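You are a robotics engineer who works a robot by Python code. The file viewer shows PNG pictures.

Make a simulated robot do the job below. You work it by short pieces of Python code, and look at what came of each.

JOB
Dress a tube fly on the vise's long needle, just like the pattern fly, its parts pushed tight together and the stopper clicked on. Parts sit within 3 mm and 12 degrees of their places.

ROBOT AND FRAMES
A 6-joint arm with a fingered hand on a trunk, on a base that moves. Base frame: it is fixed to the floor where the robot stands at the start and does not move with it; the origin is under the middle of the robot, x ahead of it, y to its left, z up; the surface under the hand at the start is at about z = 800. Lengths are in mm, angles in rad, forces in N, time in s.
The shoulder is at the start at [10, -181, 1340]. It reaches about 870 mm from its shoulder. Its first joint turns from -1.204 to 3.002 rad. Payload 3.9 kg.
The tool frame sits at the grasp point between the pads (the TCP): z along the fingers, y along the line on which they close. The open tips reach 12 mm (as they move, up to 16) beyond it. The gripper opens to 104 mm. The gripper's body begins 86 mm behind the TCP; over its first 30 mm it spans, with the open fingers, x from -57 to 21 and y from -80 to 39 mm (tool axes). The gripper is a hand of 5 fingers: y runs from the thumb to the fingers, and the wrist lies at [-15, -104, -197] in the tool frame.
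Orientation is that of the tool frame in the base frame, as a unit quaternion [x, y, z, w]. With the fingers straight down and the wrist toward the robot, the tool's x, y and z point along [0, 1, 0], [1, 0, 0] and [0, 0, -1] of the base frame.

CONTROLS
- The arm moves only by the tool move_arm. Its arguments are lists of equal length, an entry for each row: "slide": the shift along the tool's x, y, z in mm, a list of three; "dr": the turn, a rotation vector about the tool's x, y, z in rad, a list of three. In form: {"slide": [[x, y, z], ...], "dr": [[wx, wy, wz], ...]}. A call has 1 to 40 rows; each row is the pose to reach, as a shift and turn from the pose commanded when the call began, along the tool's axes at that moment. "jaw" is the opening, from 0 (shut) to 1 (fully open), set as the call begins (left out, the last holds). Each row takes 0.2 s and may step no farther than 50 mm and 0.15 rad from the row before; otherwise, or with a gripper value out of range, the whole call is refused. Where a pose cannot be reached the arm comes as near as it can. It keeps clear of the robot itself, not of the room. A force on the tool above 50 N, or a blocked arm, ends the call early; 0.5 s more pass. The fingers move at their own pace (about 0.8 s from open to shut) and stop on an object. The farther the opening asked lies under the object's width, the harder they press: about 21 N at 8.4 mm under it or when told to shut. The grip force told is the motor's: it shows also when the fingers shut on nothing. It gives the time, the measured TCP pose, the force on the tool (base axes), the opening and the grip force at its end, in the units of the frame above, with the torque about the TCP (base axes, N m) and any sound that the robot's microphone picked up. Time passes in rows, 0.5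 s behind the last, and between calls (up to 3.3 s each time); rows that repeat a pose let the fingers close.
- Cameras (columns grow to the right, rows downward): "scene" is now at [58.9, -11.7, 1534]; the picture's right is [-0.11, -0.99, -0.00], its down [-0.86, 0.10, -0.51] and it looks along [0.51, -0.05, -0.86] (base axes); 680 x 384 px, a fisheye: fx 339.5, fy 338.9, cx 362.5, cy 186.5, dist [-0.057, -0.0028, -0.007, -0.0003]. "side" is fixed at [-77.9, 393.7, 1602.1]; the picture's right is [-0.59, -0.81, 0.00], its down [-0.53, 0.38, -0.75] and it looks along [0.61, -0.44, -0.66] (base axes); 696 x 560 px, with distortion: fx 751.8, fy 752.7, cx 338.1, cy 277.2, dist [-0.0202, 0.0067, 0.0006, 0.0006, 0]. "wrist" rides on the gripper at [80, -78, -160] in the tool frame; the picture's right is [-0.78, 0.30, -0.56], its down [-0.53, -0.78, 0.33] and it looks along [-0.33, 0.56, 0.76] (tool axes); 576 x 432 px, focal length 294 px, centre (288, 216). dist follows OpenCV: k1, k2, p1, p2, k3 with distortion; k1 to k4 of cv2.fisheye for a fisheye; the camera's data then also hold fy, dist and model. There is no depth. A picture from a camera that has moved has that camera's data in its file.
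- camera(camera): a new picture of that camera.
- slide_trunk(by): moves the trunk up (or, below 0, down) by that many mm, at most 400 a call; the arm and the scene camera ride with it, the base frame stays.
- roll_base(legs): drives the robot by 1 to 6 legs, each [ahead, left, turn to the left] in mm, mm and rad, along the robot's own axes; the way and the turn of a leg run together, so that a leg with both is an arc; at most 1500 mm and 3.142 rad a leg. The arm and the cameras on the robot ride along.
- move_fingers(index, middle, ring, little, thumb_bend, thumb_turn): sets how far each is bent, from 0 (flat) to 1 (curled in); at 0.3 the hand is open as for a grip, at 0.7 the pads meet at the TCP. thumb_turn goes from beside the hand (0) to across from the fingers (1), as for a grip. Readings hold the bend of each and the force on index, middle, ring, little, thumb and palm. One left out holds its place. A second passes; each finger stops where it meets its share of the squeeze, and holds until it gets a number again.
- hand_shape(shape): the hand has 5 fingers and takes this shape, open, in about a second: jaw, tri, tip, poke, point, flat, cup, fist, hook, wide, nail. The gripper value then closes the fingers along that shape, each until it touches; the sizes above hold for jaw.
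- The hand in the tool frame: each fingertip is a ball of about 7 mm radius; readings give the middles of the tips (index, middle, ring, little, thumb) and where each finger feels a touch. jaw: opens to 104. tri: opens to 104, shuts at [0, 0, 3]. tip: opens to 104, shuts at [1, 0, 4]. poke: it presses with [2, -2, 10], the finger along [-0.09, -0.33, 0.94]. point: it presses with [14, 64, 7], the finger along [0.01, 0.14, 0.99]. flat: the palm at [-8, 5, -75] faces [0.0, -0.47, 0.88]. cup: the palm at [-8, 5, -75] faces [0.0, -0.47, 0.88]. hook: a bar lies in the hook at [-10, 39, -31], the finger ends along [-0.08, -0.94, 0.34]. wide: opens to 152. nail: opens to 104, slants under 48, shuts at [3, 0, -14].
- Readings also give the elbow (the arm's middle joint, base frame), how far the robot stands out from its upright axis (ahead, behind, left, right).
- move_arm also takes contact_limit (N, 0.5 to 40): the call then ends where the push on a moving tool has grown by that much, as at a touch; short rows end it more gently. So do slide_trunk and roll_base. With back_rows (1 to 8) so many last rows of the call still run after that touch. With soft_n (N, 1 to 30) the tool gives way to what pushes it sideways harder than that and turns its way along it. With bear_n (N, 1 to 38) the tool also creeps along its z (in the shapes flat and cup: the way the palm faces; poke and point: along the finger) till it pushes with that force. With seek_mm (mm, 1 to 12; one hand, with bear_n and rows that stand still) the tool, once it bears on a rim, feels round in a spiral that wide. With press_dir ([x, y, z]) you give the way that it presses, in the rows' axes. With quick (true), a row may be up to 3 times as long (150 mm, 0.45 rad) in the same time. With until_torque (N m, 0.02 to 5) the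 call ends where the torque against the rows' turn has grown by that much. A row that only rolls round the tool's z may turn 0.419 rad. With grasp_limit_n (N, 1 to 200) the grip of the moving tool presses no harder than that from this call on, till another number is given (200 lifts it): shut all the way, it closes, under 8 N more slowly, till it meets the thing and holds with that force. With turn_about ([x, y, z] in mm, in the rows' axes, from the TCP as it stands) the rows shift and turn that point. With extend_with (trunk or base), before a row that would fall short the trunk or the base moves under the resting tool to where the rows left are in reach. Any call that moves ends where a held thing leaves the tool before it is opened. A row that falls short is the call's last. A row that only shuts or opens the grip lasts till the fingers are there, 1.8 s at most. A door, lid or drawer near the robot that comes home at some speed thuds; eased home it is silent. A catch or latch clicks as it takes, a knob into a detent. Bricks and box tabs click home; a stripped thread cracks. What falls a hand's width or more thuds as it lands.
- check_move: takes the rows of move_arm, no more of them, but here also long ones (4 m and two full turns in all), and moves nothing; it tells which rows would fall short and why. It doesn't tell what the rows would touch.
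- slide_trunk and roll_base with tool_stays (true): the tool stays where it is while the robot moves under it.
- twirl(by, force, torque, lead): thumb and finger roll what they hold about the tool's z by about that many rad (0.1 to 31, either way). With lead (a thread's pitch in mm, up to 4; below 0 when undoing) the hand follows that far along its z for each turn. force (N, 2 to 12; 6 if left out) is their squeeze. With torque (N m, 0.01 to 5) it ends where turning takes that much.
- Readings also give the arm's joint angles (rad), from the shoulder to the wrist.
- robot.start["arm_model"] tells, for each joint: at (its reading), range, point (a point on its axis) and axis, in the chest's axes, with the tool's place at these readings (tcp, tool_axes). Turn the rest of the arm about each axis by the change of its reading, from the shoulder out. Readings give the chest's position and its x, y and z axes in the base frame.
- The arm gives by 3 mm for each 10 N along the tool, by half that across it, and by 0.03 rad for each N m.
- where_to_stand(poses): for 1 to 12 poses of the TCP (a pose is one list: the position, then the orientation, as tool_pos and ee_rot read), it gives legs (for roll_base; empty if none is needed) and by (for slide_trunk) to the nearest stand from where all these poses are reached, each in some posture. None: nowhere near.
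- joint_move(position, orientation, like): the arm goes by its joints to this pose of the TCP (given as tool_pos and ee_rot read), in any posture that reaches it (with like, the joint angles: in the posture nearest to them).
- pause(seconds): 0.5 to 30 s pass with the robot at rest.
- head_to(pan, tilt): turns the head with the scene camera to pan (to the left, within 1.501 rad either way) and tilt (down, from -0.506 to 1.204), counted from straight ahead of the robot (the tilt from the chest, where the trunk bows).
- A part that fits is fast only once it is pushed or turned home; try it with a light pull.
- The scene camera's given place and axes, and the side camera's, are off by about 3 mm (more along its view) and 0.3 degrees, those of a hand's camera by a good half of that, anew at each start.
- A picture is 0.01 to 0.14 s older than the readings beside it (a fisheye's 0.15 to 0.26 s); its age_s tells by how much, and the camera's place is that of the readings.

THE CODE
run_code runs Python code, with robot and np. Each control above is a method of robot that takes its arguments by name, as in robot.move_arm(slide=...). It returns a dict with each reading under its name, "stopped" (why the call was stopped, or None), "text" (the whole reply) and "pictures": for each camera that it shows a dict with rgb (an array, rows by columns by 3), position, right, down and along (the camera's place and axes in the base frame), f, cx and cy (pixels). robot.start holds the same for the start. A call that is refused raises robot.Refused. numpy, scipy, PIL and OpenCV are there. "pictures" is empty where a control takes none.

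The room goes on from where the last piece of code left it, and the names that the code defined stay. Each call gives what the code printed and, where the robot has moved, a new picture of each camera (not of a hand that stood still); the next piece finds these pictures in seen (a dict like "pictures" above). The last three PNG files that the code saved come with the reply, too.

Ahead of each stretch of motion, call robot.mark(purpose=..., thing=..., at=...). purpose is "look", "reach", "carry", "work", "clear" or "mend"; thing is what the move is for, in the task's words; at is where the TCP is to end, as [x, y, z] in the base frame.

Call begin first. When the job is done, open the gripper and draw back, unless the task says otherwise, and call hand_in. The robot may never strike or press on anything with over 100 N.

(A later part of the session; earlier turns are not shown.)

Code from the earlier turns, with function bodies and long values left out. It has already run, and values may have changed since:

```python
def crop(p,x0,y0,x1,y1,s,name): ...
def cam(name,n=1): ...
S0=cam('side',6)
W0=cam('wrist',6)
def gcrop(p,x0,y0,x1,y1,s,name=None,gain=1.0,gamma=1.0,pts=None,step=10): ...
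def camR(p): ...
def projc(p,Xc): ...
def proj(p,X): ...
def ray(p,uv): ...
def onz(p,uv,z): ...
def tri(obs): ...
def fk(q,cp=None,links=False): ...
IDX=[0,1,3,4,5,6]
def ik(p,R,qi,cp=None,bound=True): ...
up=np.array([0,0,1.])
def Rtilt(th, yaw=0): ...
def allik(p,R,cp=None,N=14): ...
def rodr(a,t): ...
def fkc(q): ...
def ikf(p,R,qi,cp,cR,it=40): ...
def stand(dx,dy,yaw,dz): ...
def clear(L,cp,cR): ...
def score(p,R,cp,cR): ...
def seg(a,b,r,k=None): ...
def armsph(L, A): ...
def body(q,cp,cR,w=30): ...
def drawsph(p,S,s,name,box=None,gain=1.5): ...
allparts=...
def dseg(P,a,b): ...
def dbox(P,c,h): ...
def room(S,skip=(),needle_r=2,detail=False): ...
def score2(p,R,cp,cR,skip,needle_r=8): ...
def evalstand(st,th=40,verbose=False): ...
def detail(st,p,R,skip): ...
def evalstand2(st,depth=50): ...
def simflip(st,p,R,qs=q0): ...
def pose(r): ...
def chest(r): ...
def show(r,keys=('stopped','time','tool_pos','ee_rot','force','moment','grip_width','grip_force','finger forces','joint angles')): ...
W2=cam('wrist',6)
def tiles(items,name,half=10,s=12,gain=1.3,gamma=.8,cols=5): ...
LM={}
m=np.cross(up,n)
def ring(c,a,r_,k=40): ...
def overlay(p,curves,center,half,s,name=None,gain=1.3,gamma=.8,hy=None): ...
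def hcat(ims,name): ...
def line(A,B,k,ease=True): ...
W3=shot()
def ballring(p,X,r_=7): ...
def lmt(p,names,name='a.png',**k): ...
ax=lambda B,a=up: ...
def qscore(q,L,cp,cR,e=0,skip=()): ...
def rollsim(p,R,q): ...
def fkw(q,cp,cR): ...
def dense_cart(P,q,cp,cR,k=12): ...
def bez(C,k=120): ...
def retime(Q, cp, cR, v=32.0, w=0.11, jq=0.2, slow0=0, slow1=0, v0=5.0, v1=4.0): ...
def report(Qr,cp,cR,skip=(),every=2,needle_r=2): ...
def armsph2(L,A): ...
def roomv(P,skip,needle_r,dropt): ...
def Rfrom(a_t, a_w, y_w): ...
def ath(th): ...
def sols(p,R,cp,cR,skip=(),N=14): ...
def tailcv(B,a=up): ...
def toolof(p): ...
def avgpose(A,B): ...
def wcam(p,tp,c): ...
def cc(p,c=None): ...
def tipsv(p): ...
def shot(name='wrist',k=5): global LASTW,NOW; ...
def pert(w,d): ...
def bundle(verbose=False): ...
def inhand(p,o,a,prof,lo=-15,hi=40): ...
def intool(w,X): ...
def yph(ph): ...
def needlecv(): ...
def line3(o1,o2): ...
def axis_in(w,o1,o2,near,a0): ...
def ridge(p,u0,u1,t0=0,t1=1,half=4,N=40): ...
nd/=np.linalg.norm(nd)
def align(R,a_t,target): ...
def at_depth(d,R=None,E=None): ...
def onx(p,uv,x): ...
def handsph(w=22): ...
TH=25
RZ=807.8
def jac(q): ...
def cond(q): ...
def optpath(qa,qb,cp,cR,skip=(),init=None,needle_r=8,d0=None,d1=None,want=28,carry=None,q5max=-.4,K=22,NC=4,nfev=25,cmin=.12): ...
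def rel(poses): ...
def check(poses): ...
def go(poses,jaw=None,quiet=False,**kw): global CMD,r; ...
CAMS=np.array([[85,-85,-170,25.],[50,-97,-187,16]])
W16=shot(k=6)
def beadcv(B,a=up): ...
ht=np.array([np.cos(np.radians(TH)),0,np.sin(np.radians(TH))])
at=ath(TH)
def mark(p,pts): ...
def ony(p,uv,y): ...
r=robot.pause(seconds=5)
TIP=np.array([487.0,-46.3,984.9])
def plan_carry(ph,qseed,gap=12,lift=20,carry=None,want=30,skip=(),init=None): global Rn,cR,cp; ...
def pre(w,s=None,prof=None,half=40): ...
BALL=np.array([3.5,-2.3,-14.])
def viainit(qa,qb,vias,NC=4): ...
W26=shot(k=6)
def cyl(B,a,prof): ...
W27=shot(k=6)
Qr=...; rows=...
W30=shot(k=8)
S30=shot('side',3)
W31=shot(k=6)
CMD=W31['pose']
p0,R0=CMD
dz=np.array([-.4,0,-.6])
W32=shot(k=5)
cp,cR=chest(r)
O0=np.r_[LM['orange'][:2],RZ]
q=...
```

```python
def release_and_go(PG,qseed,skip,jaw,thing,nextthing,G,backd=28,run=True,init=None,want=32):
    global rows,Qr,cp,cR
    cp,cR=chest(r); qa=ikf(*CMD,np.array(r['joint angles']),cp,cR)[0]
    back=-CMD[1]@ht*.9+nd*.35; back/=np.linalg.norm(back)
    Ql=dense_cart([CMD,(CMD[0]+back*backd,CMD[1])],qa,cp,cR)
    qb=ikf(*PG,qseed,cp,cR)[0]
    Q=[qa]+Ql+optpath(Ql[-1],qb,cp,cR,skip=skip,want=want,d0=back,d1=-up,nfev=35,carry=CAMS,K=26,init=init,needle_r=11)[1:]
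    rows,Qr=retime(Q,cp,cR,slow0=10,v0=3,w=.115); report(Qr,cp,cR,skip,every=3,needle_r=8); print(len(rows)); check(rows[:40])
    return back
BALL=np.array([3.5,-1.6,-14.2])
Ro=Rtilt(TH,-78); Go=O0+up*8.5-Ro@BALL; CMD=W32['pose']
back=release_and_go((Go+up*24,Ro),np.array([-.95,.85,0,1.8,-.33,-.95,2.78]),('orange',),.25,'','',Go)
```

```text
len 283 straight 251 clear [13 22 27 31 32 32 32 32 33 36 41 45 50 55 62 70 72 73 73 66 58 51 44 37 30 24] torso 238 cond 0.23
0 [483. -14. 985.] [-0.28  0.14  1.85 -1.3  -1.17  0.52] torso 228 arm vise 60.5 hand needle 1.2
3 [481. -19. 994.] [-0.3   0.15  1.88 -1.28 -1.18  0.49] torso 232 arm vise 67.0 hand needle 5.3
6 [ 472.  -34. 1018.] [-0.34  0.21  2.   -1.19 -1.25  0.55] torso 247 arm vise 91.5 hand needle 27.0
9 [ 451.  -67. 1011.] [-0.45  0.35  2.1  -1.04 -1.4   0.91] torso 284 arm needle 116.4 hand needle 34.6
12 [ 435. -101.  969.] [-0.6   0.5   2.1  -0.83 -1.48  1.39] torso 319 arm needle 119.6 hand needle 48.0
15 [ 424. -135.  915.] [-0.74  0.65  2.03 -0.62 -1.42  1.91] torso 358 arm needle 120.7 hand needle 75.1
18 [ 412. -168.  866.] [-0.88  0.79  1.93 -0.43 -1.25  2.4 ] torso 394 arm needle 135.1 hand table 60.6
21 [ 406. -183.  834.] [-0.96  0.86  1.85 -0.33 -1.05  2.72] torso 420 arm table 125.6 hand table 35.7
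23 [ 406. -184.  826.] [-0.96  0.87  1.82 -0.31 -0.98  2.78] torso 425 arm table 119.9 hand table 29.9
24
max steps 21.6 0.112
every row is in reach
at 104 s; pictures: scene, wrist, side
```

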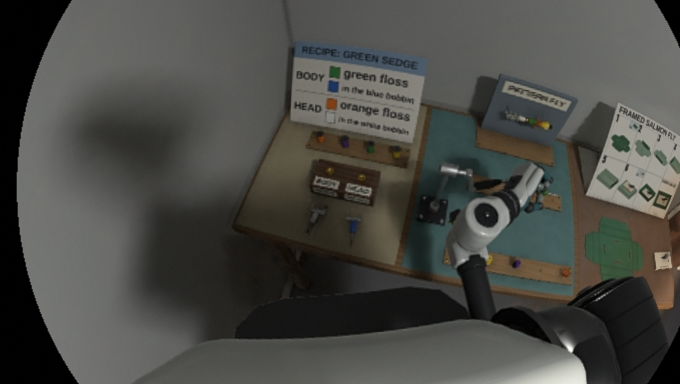

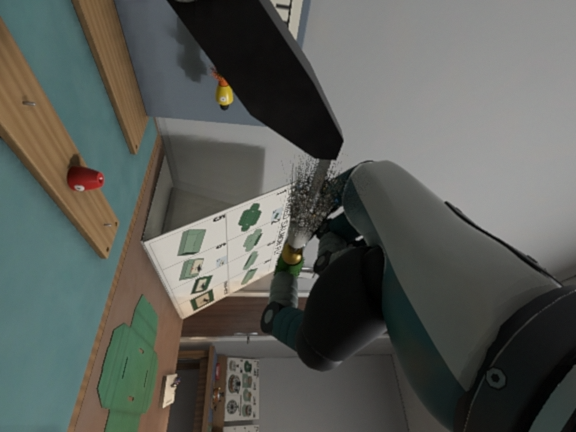

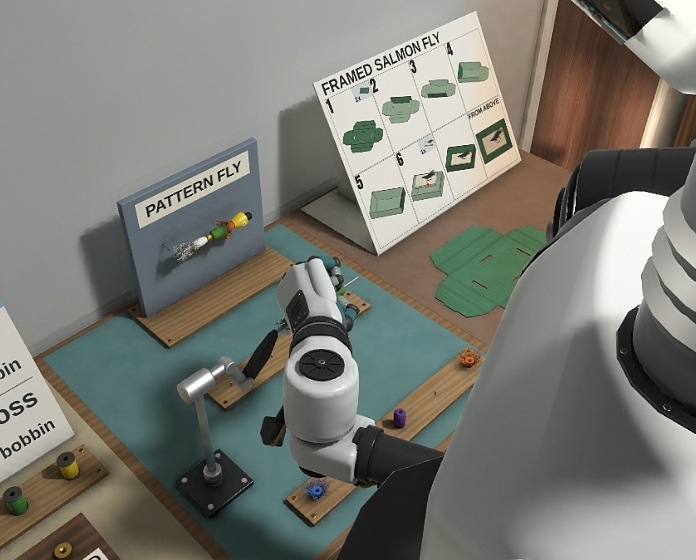

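```python
robot.mark(purpose="clear",thing="green body on the needle",at=(CMD[0]+back*28).tolist())
go([CMD],jaw=0.27,quiet=True); print(r['grip_width'],r['force'])
robot.mark(purpose="reach",thing="orange hackle",at=Go.tolist())
go(rows)
W33=shot(k=6); S33=shot('side',4)
HP=[(0,5),(10,6.3),(10,3.2)]
hcat([overlay(W33,cyl(O0,up,HP)+[(ballring(W33,X),1) for X in tipsv(W33)],O0+up*15,45,9,gain=1.6),overlay(S33,[(TIP-nd*d,3) for d in range(0,110,10)],TIP-nd*60,50,9,hy=40)],'a.png')
```

```text
27.5 [-0.5, -0.1, 0.5]
{'stopped': None, 'time': 111.2, 'tool_pos': [404.7, -183.6, 824.3], 'ee_rot': [0.96, 0.179, 0.213, -0.041], 'force': [-0.3, -1.4, -0.1], 'moment': [0.01, -0.01, 0.04], 'grip_width': 27.5, 'grip_force': 0.2, 'finger forces': [0.0, 0.1, 0.0, 0.0, 0.0, 0.0], 'joint angles': [-0.963, 0.855, 0.0, 1.834, -0.321, -0.995, 2.78]}
tips [2.3, 22.2, -12.5] [2.0, -21.6, -14.7]
  > joints allow a turn about the tool's z of: [0.524, -0.698]
err [-1.33 -0.06 -1.65] [ 2.59  0.14 -1.87]
at 111 s; pictures: scene, wrist, side, a.png
```

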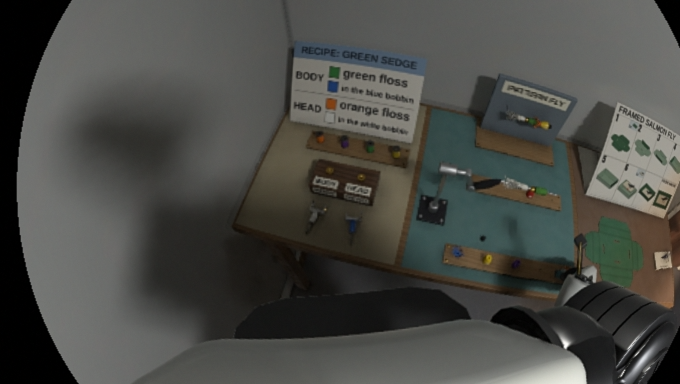

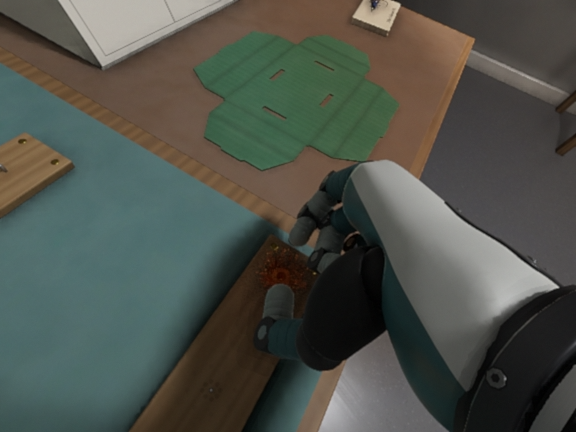

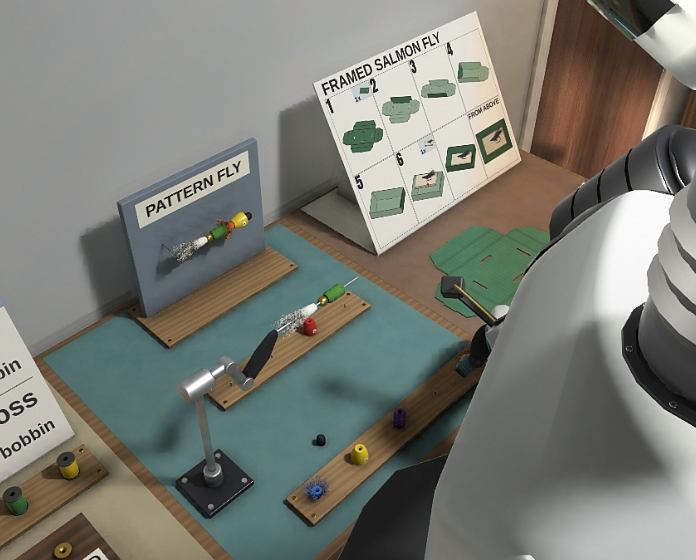

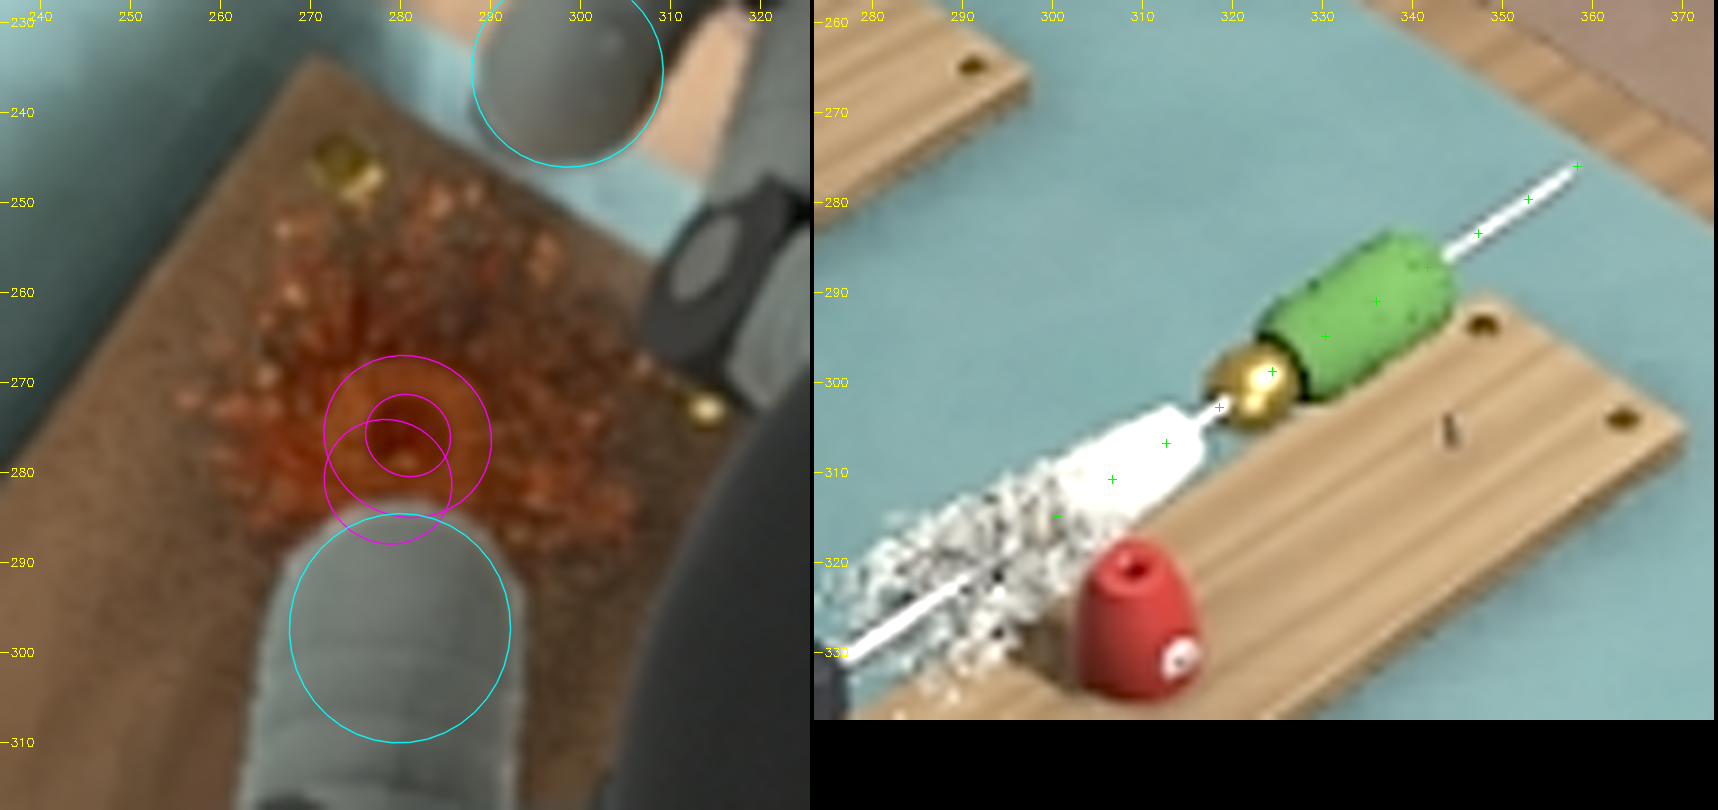

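```python
Ot=onz(cc(W33),(280.3,276.0),RZ+10); print(Ot); O0=np.r_[Ot[:2],RZ]
CMD=W33['pose']; Go=O0+up*9.0-Ro@BALL
go(line(CMD,(Go,Ro),6),contact_limit=2.5)
W34=shot(k=8); print(intool(W34,O0+up*8.5))
overlay(W34,cyl(O0,up,HP)+[(ballring(W34,X),1) for X in tipsv(W34)]+mark(W34,[(BALL+at*1.5,3)]),O0+up*10,35,12,'a.png',gain=2.2);
```

```text
[ 402.97 -182.74  817.8 ]
{'stopped': None, 'time': 112.9, 'tool_pos': [406.6, -183.4, 802.9], 'ee_rot': [0.961, 0.179, 0.209, -0.041], 'force': [-0.6, 0.4, 0.8], 'moment': [0.02, 0.03, -0.02], 'grip_width': 28.0, 'grip_force': 0.1, 'finger forces': [0.6, 0.0, 0.2, 0.0, 0.0, 0.0], 'joint angles': [-0.867, 0.747, 0.0, 1.747, -0.349, -0.948, 2.674]}
tips [2.3, 22.2, -12.5] [2.0, -21.6, -14.7]
  > touch: [[-1.5, 17.5, -6.9], -, -, -, -]
  > joints allow a turn about the tool's z of: [0.698, -0.698]
err [ 0.41 -0.2   0.45] [ 1.07  8.24 -1.91]
[  2.39  -1.67 -14.04]
at 113 s; pictures: scene, wrist, side, a.png
```

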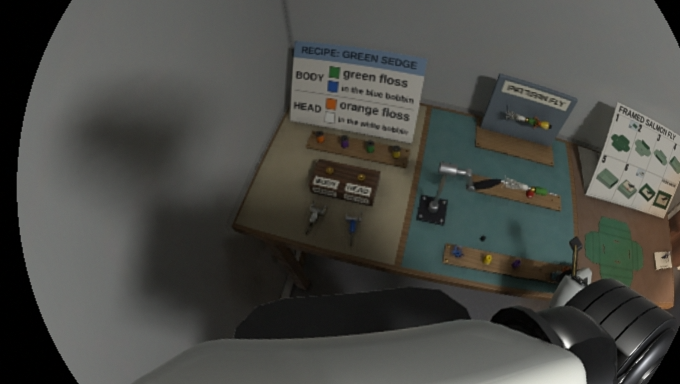

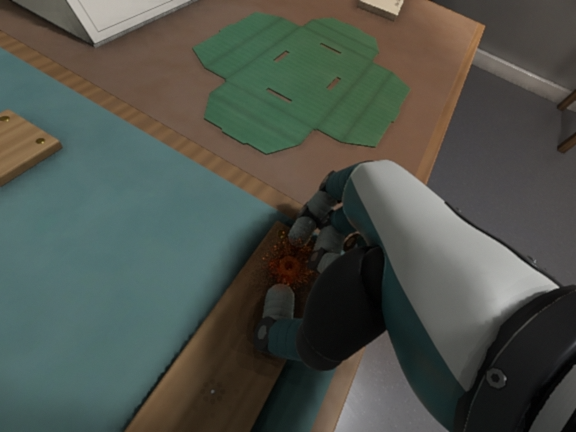

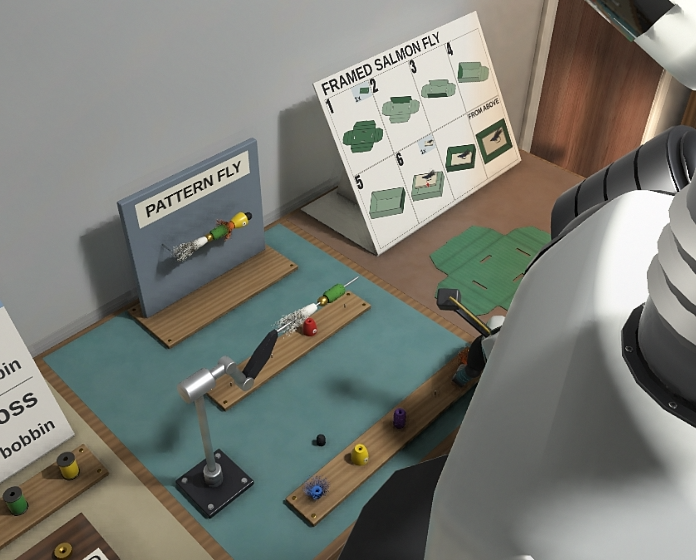

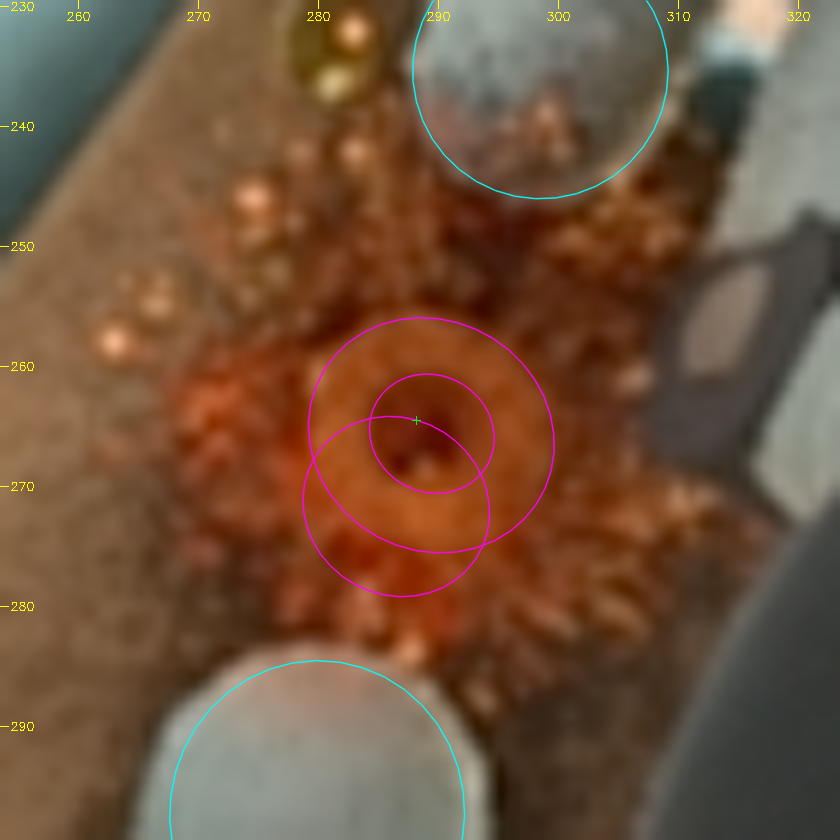

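```python
CMD=W34['pose']; p0,R0=CMD
G=(p0+R0@(-ht*.3+np.array([0,-.2,0]))+up*.2,R0)
go([G]*8,jaw=0,grasp_limit_n=5)
W35=shot(k=8); print(intool(W35,O0+up*8.5))
hcat([overlay(w,mark(w,[(BALL+at*1.5,3)])+[(ballring(w,X),1) for X in tipsv(w)],(288,265),28,12,gain=2.2) for w in (W34,W35)],'a.png')
```

```text
{'stopped': None, 'time': 115.6, 'tool_pos': [405.6, -182.1, 803.2], 'ee_rot': [0.961, 0.179, 0.209, -0.041], 'force': [0.3, -0.4, 0.0], 'moment': [0.02, 0.03, 0.02], 'grip_width': 6.0, 'grip_force': 4.7, 'finger forces': [5.5, 0.0, 0.1, 0.0, 5.5, 0.0], 'joint angles': [-0.873, 0.75, 0.0, 1.751, -0.349, -0.948, 2.677]}
tips [3.8, 8.5, -13.0] [3.2, -13.2, -14.6]
  > mean force: [-0.04, 0.0, -0.05]
  > touch: [[3.5, 4.9, -13.0], -, -, -, [2.2, -8.5, -15.2]]
  > joints allow a turn about the tool's z of: [0.698, -0.698]
err [-1.04  0.75  0.46] [ 0.11  1.21 -0.53]
[  3.34  -0.33 -12.99]
at 116 s; pictures: scene, wrist, side, a.png
```

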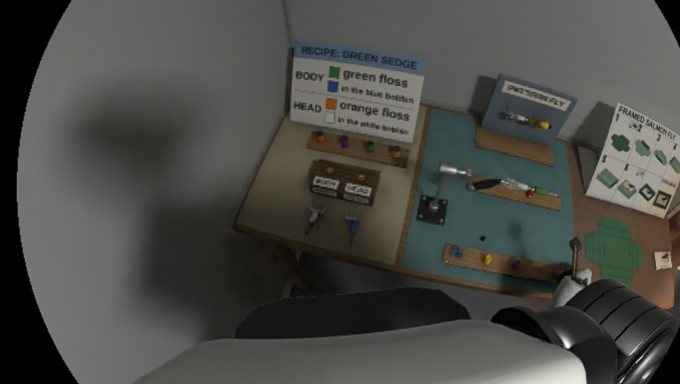

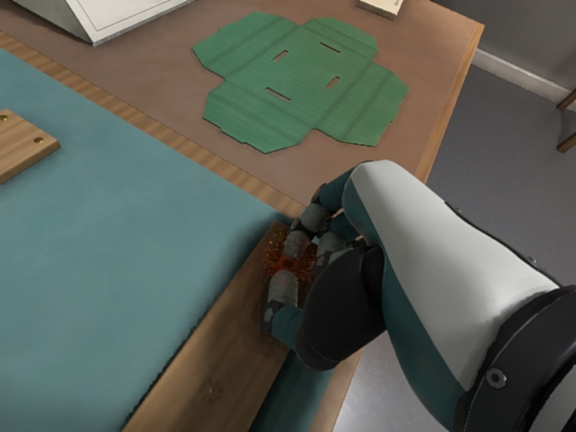

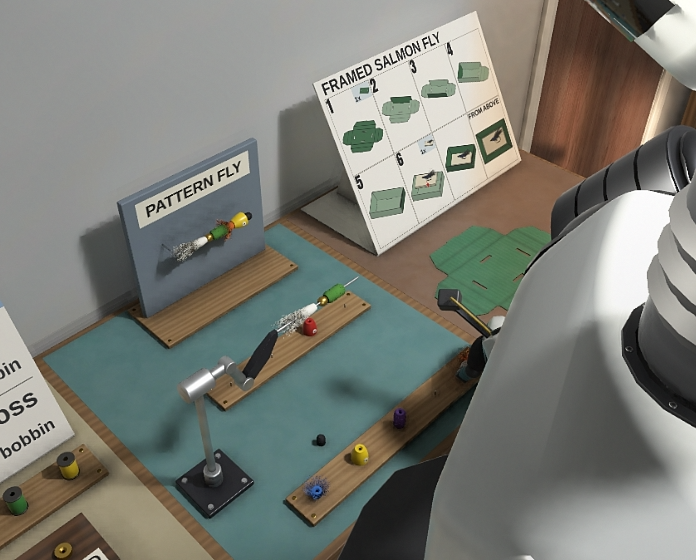

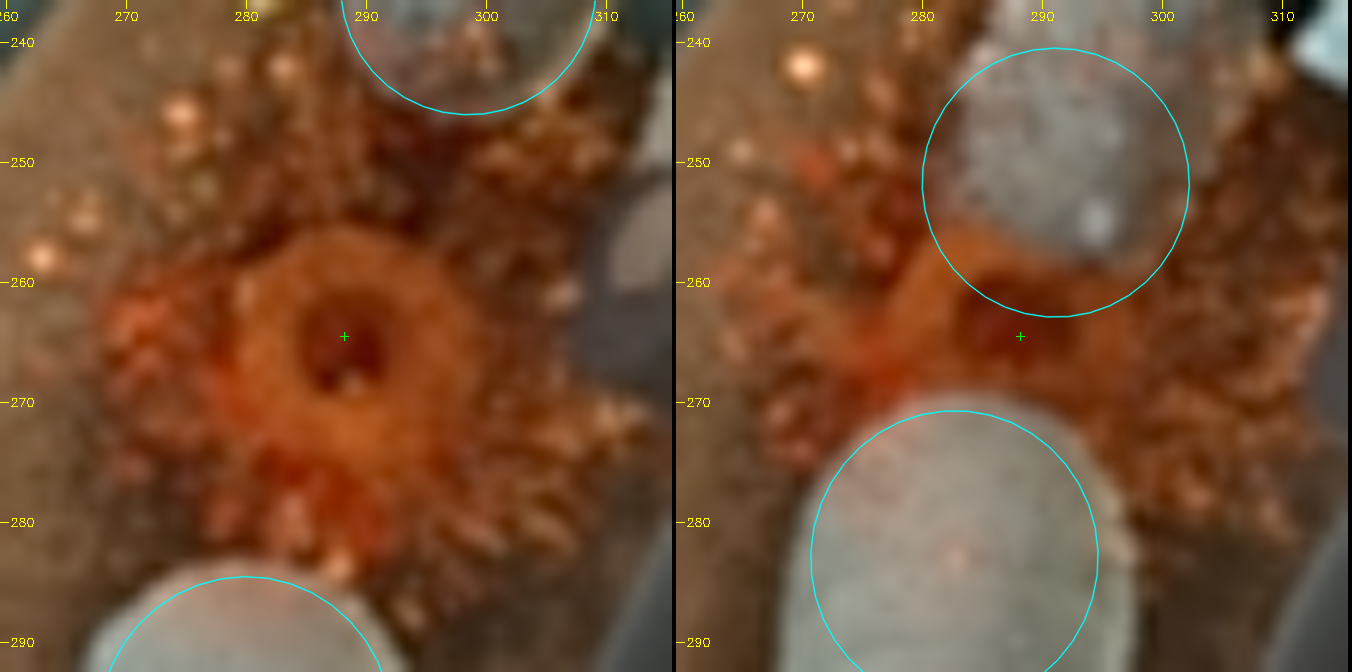

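```python
CMD=W35['pose']; p0,R0=CMD
robot.mark(purpose="carry",thing="orange hackle",at=(TIP+nd*20).tolist())
go([(p0+up*z,R0) for z in (2,5,9,13,15)])
W36=shot(k=8); S36=shot('side',4)
hcat([overlay(w,mark(w,[(BALL+at*1.5,3)]),(288,265),28,12,gain=2.2) for w in (W35,W36)],'a.png')
```

```text
{'stopped': None, 'time': 116.9, 'tool_pos': [407.1, -183.4, 818.3], 'ee_rot': [0.96, 0.179, 0.209, -0.041], 'force': [-1.3, 0.9, 0.3], 'moment': [0.0, 0.01, -0.03], 'grip_width': 6.0, 'grip_force': 4.9, 'finger forces': [5.5, 0.1, 0.0, 0.1, 5.5, 0.0], 'joint angles': [-0.929, 0.822, 0.0, 1.81, -0.319, -0.984, 2.733]}
tips [3.8, 8.5, -13.0] [3.2, -13.2, -14.6]
  > touch: [[3.3, 3.4, -12.7], -, -, -, [2.7, -8.3, -15.0]]
  > joints allow a turn about the tool's z of: [0.524, -0.698]
err [ 1.8  -1.26  0.2 ] [-0.3   0.56 -0.09]
at 117 s; pictures: scene, wrist, side, a.png
```

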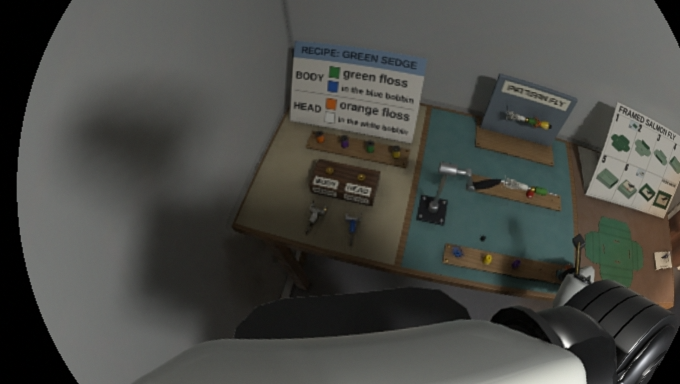

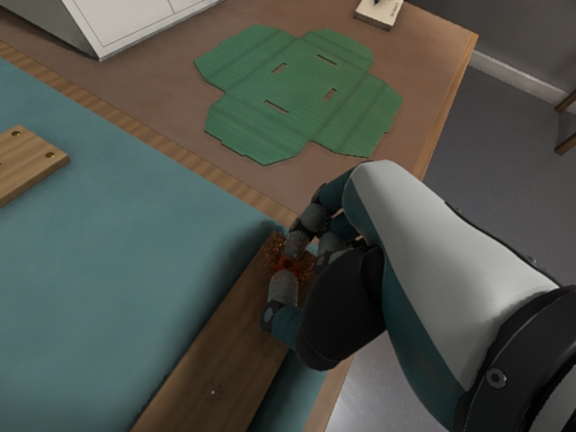

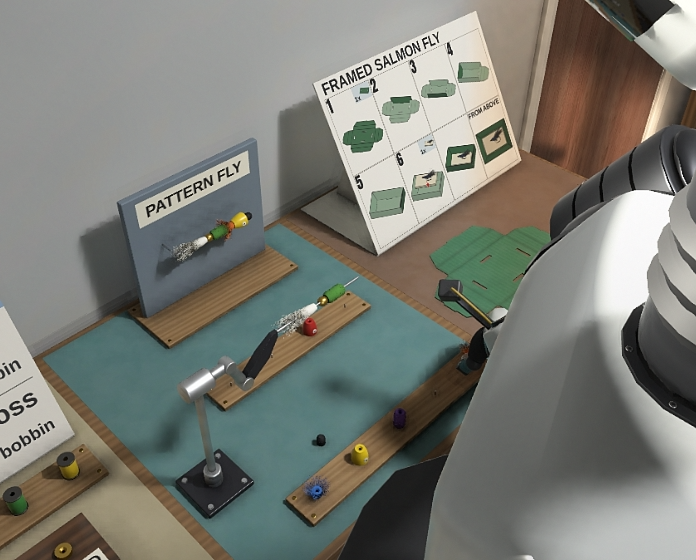

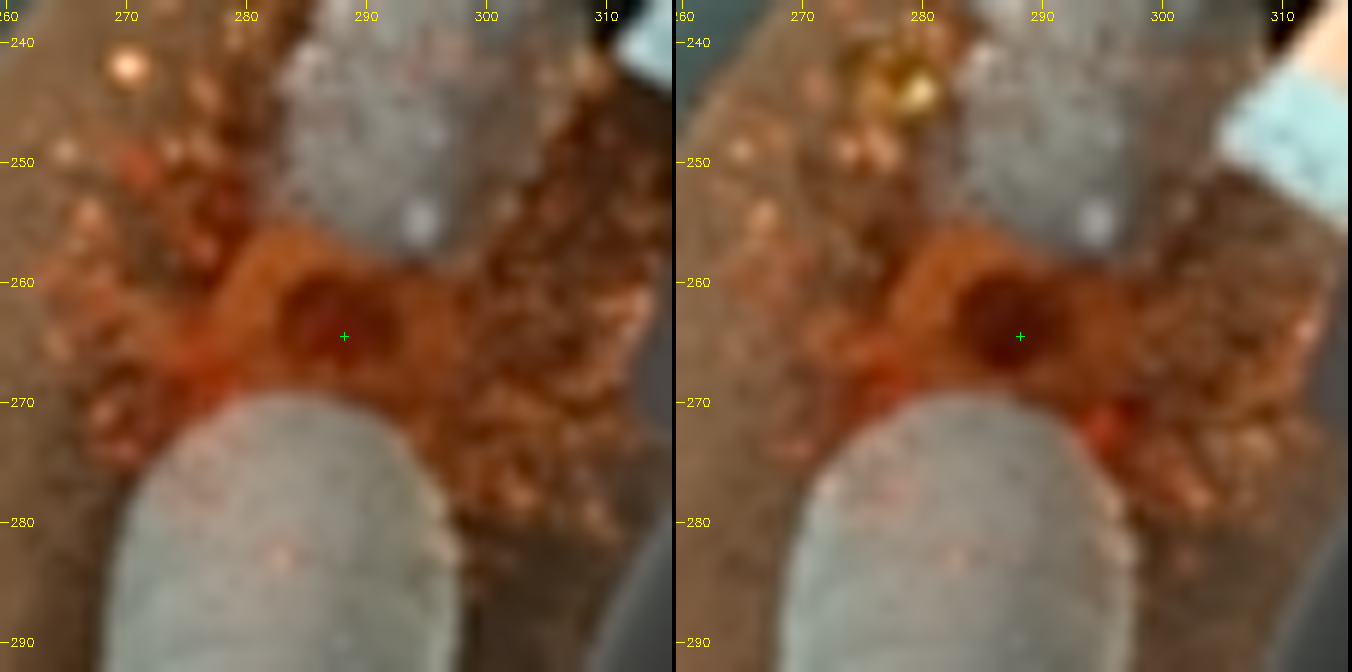

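```python
for y in (-2,-1.4,-.8): print(ony(W36,(287.5,263.1),y))
E_t=ony(W36,(287.5,263.1),-1.3); a_t=at+np.array([0,.17,0]); a_t/=np.linalg.norm(a_t)
if 'orange' in allparts: del allparts['orange']
CMD=W36['pose']
rows,Qr=plan_carry(55,np.array([-.35,.4,0,1.55,-1.55,-1.35,1.4]),lift=0,want=32)
q,e,mg,L=ikf(*at_depth(25),Qr[-1],cp,cR); H,Ar=body(q,cp,cR,6); print(q[IDX],round(clear(L,cp,cR)),room(H[24:],needle_r=8,detail=True),room(Ar),cond(q))
```

```text
[  5.83  -2.   -17.37]
[  5.24  -1.4  -16.23]
[  4.65  -0.8  -15.09]
len 220 straight 210 clear [17 24 31 38 44 50 57 64 68 64 61 57 53 50 47 43 39 35 31 25 17 10] torso 315 cond 0.27
0 [ 407. -183.  821.] [-0.91  0.81  1.8  -0.32 -0.99  2.71] torso 417 arm table 114.4 hand table 24.3
3 [ 409. -182.  834.] [-0.89  0.78  1.83 -0.39 -1.09  2.63] torso 406 arm table 121.2 hand table 33.4
6 [ 424. -171.  868.] [-0.79  0.67  1.84 -0.63 -1.24  2.38] torso 376 arm parts 124.6 hand table 57.2
9 [ 444. -154.  907.] [-0.67  0.56  1.82 -0.89 -1.33  2.1 ] torso 347 arm table 116.9 hand needle 70.4
12 [ 464. -136.  948.] [-0.57  0.5   1.77 -1.15 -1.36  1.86] torso 330 arm table 102.4 hand vise 53.2
15 [ 486. -115.  979.] [-0.48  0.47  1.68 -1.41 -1.34  1.7 ] torso 323 arm parts 80.1 hand needle 41.0
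18 [499. -99. 987.] [-0.41  0.45  1.54 -1.65 -1.32  1.59] torso 318 arm parts 51.6 hand needle 20.7
21 [497. -82. 987.] [-0.37  0.4   1.49 -1.76 -1.32  1.53] torso 305 arm parts 44.5 hand needle 12.3
23 [496. -73. 987.] [-0.36  0.38  1.49 -1.78 -1.32  1.52] torso 298 arm parts 41.6 hand needle 11.5
24
max steps 16.6 0.106
every row is in reach
[-0.32  0.28  1.5  -1.86 -1.3   1.47] 268 {'vise': 31.9, 'needle': 5.5, 'board': 239.7, 'instr': 336.3, 'table': 65.2, 'parts': 48.2} 38.6 -0.4113161280243066
at 117 s; pictures: scene, wrist, side
```

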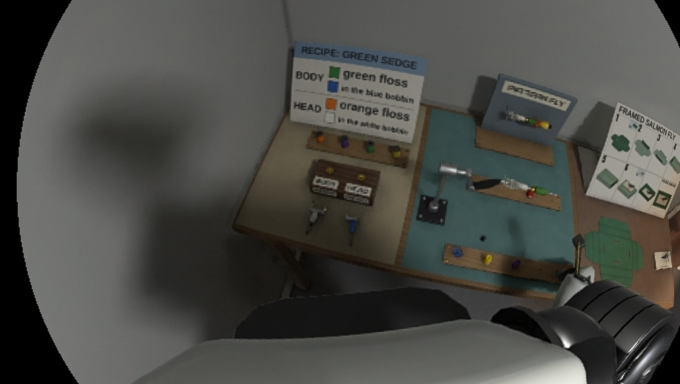

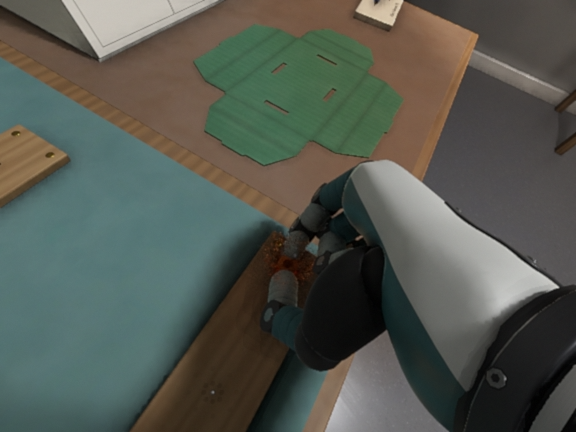

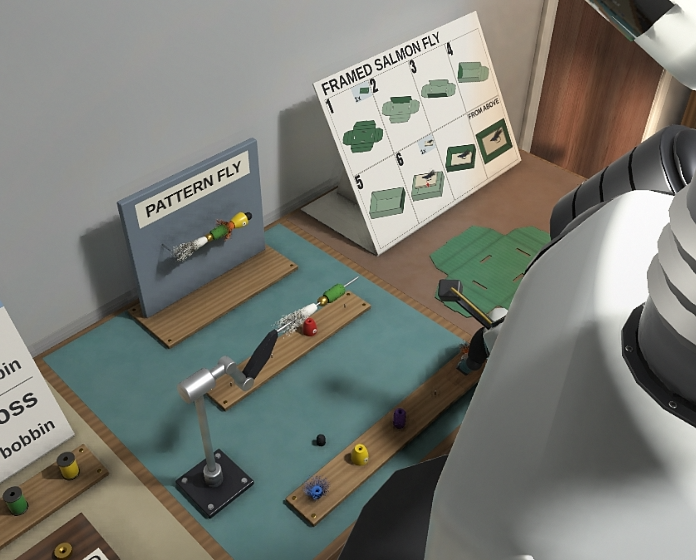

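```python
robot.mark(purpose="carry",thing="orange hackle",at=at_depth(24)[0].tolist())
go(rows)
W37=shot(k=8); pre(W37,None,[(0,3.2),(0,6.4)],half=34)
```

```text
{'stopped': None, 'time': 122.0, 'tool_pos': [494.1, -72.0, 986.2], 'ee_rot': [0.607, 0.439, 0.002, 0.662], 'force': [0.1, -0.1, 0.6], 'moment': [0.0, -0.01, -0.03], 'grip_width': 6.0, 'grip_force': 4.6, 'finger forces': [5.4, 0.0, 0.0, 0.0, 5.5, 0.1], 'joint angles': [-0.38, 0.38, 0.0, 1.508, -1.782, -1.318, 1.518]}
tips [3.8, 8.5, -13.0] [3.2, -13.2, -14.6]
  > touch: [[4.1, 4.3, -12.9], -, -, -, [2.9, -8.0, -15.4]]
  > joints allow a turn about the tool's z of: [1.745, -3.665]
err [-1.61  1.49 -0.69] [-2.01  3.75 11.08]
tip from entry [ 5.03  4.15 -8.9 ] along 10.73825718304471 lateral [0.56 2.35 0.7 ]
at 122 s; pictures: scene, wrist, side, a.png
```

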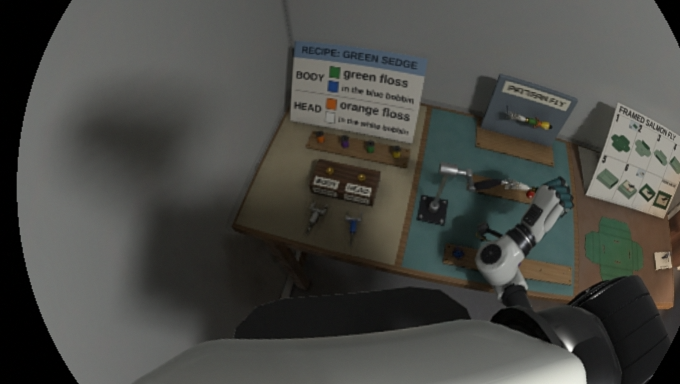

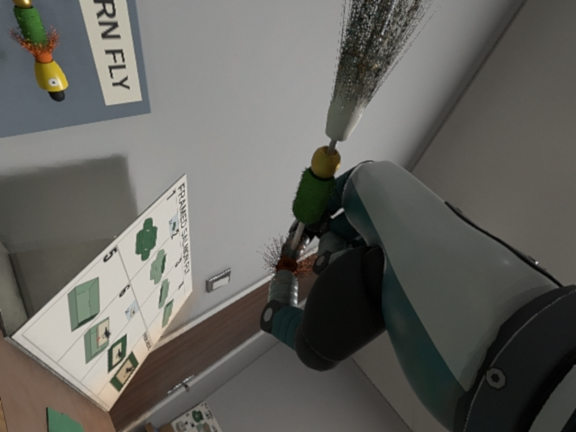

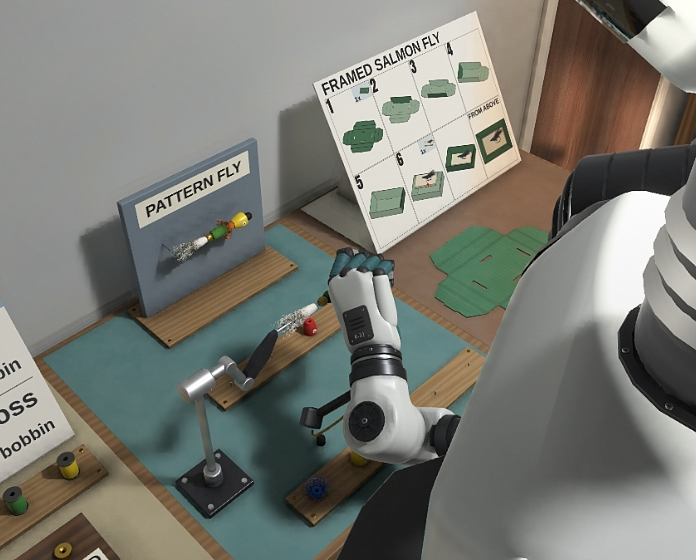

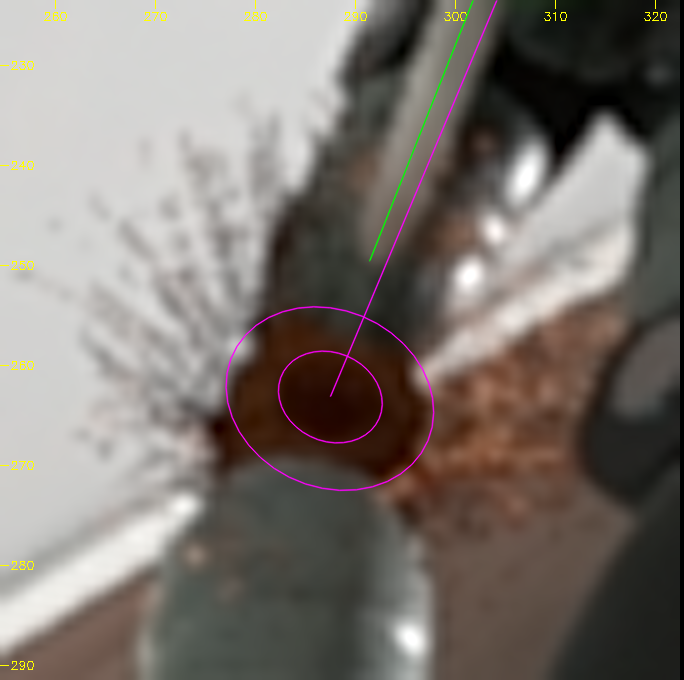

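```python
robot.mark(purpose="work",thing="orange hackle onto the needle",at=at_depth(24)[0].tolist())
CMD=W37['pose']; p0,R0=CMD; dz=R0@(ht*.5+np.array([0,2.2,0]))
go([(p0-nd*d+dz*f,R0) for d,f in ((2,.7),(5,1),(7.7,1))],contact_limit=2)
W38=shot(k=8); pre(W38,None,[(0,3.2),(0,6.4)],half=34)
```

```text
{'stopped': None, 'time': 123.1, 'tool_pos': [494.1, -65.5, 987.4], 'ee_rot': [0.608, 0.438, 0.002, 0.663], 'force': [0.6, 0.5, 0.2], 'moment': [0.02, -0.01, 0.0], 'grip_width': 6.0, 'grip_force': 5.1, 'finger forces': [5.4, 0.1, 0.0, 0.0, 5.5, 0.0], 'joint angles': [-0.37, 0.363, 0.0, 1.515, -1.798, -1.311, 1.503]}
tips [3.8, 8.5, -13.0] [3.2, -13.2, -14.6]
  > touch: [[2.9, 3.8, -12.6], -, -, -, [3.2, -8.7, -15.4]]
  > joints allow a turn about the tool's z of: [1.745, -3.491]
err [ 0.03 -1.23  0.45] [-0.49 -0.65 -1.23]
tip from entry [ 1.98 -0.07 -2.57] along 3.111380822822254 lateral [ 0.68 -0.59  0.21]
at 123 s; pictures: scene, wrist, side, a.png
```

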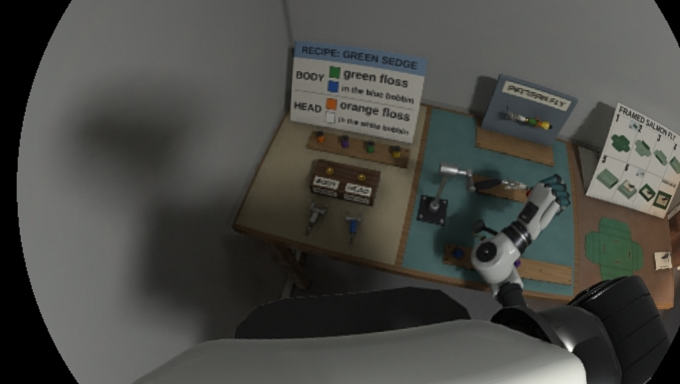

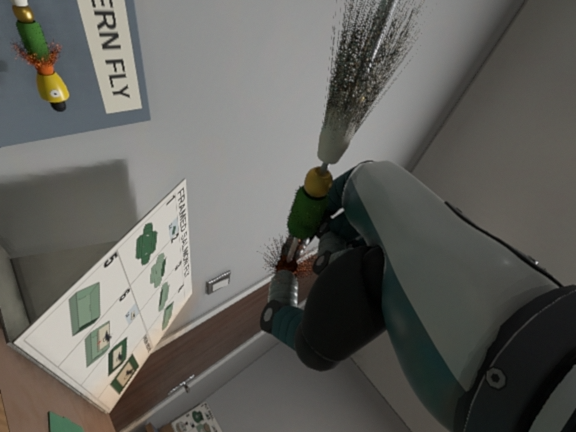

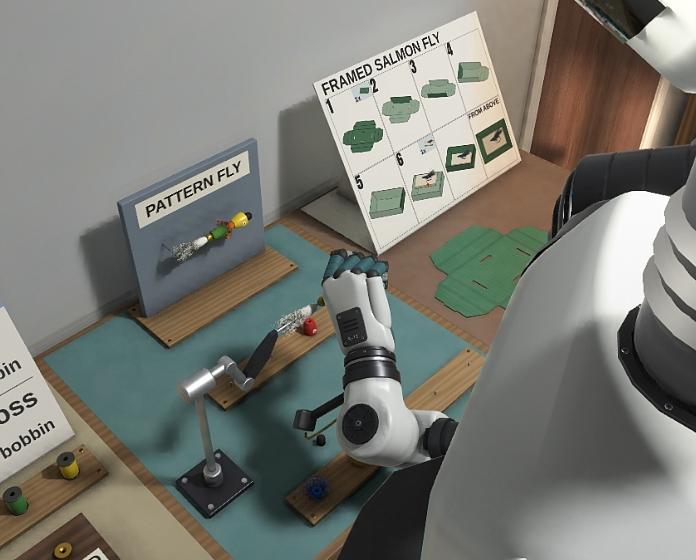

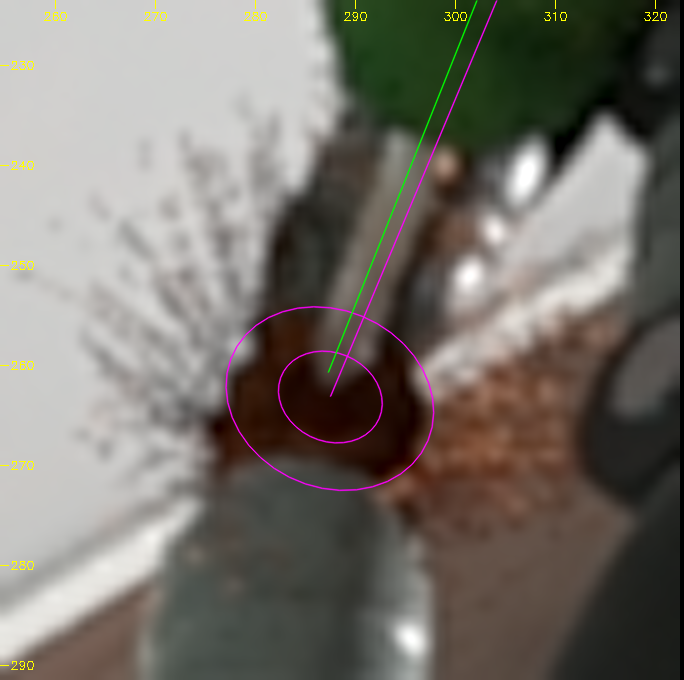

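```python
CMD=W38['pose']; p0,R0=CMD; dz=R0@(ht*.3+np.array([0,-.3,0]))
go([(p0-nd*d+dz,R0) for d in (2,4.5,7,9.5,12,15,18,21,24,26)],contact_limit=2.2)
W39=shot(k=6); pre(W39,None,[(0,3.2),(0,6.4)],half=40)
```

```text
{'stopped': "stopped in row 8: the force on the tool changed by as much as was asked; the commanded pose now lies on the row's line, as far along as the tool got", 'time': 125.3, 'tool_pos': [491.1, -48.1, 987.3], 'ee_rot': [0.608, 0.437, 0.001, 0.663], 'force': [1.0, 1.4, -0.5], 'moment': [-0.02, 0.01, -0.02], 'grip_width': 6.0, 'grip_force': 4.4, 'finger forces': [5.7, 0.0, 0.0, 0.0, 4.6, 0.1], 'joint angles': [-0.353, 0.319, 0.0, 1.517, -1.836, -1.304, 1.485]}
tips [3.8, 8.5, -13.0] [2.3, -14.0, -15.3]
  > touch: [[2.9, 3.4, -12.8], -, -, -, [1.7, -8.3, -14.7]]
  > joints allow a turn about the tool's z of: [1.745, -3.491]
  > stopped in row 8: the force on the tool changed by as much as was asked; the commanded pose now lies on the row's line, as far along as the tool got
err [ 1.14 -9.01 -0.27] [-0.8   0.21 -3.39]
tip from entry [-5.59 -2.44 12.66] along -14.053293283998489 lateral [ 0.27 -0.09  0.11]
at 125 s; pictures: scene, wrist, side, a.png
```

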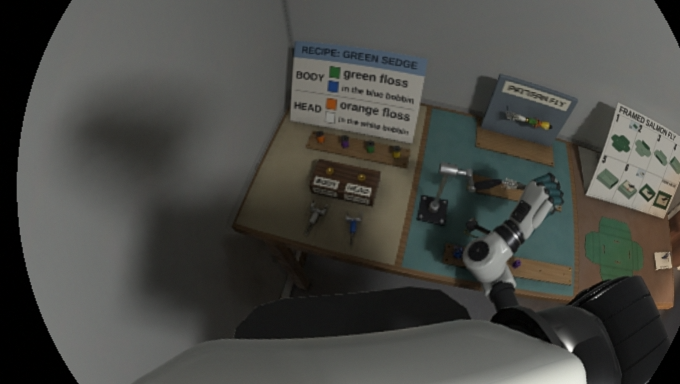

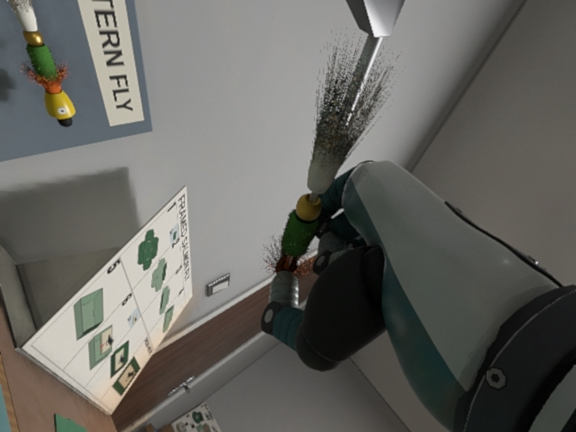

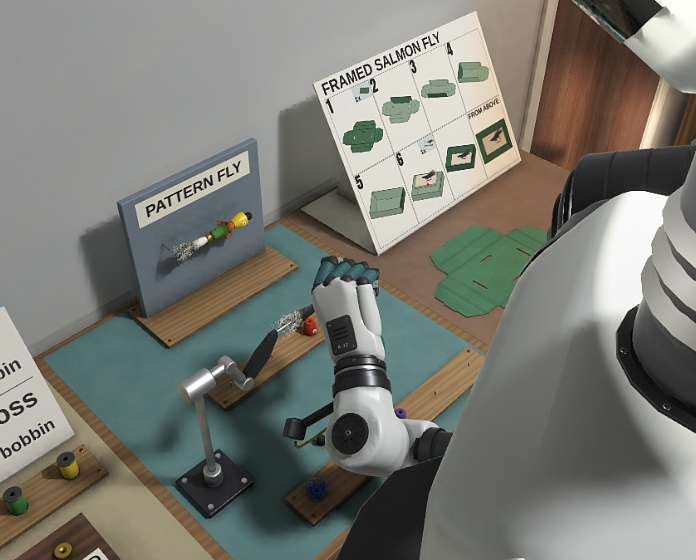

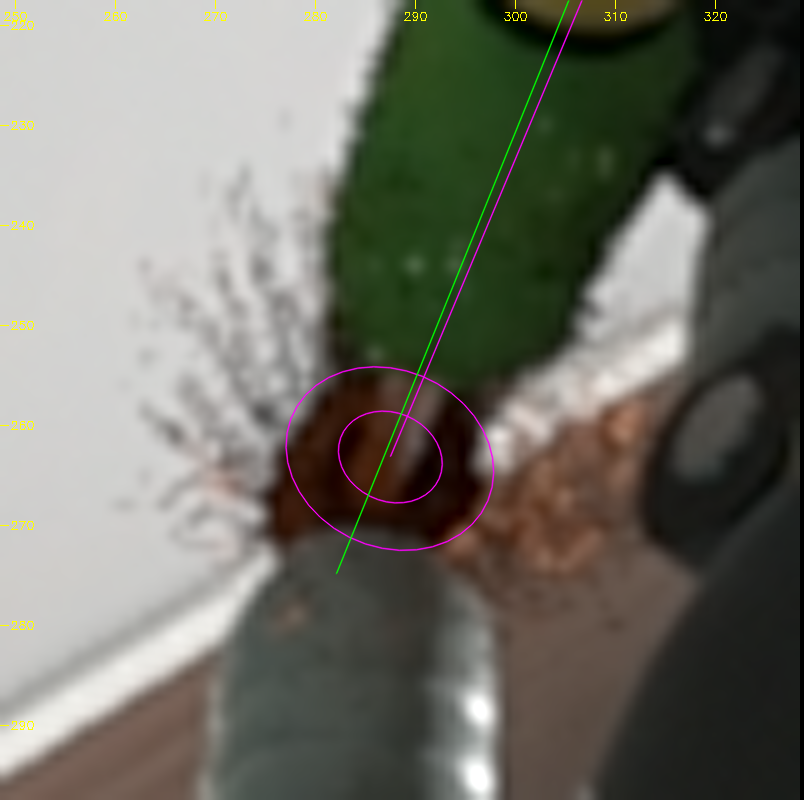

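```python
CMD=W39['pose']; p0,R0=CMD; dz=np.array([.4,0,-.2])
go([(p0-nd*d+dz,R0) for d in (2.5,5,7.5,9.5)],contact_limit=3.2)
W40=shot(k=6); pre(W40,None,[(0,3.2),(0,6.4)],half=40)
Y0=np.r_[LM['yellow'][:2],RZ]
YP=[(0,10.5),(5,11),(12,9.5),(22,6),(22,3.2)]
eye=lambda B,d:[(B+up*7+d*10.8,3)]
hcat([overlay(S0,cyl(Y0,up,YP)+eye(Y0,-m),Y0+up*11,18,20),overlay(W16,cyl(np.r_[LM['red'][:2],RZ],up,YP)+eye(np.r_[LM['red'][:2],RZ],-m),LM['red']-up*11,26,14),overlay(W3,cyl(np.r_[LM['red'][:2],RZ],up,YP)+eye(np.r_[LM['red'][:2],RZ],-m),LM['red']-up*11,26,14)],'b.png')
```

```text
{'stopped': None, 'time': 126.5, 'tool_pos': [489.8, -39.5, 986.1], 'ee_rot': [0.608, 0.437, 0.001, 0.663], 'force': [-0.7, -1.4, 0.0], 'moment': [0.03, 0.0, -0.02], 'grip_width': 6.1, 'grip_force': 5.4, 'finger forces': [5.0, 0.0, 0.0, 0.1, 4.7, 0.0], 'joint angles': [-0.34, 0.295, 0.0, 1.515, -1.859, -1.299, 1.475]}
tips [3.8, 8.5, -13.0] [2.3, -14.0, -15.3]
  > touch: [[2.5, 4.3, -13.0], -, -, -, [2.8, -7.9, -14.7]]
  > joints allow a turn about the tool's z of: [1.745, -3.491]
err [-0.24 -1.07 -1.  ] [-0.8  0.4 -1.4]
tip from entry [-9.67 -3.41 20.34] along -22.776918745464002 lateral [-0.18  0.41 -0.01]
at 127 s; pictures: scene, wrist, side, a.png
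```

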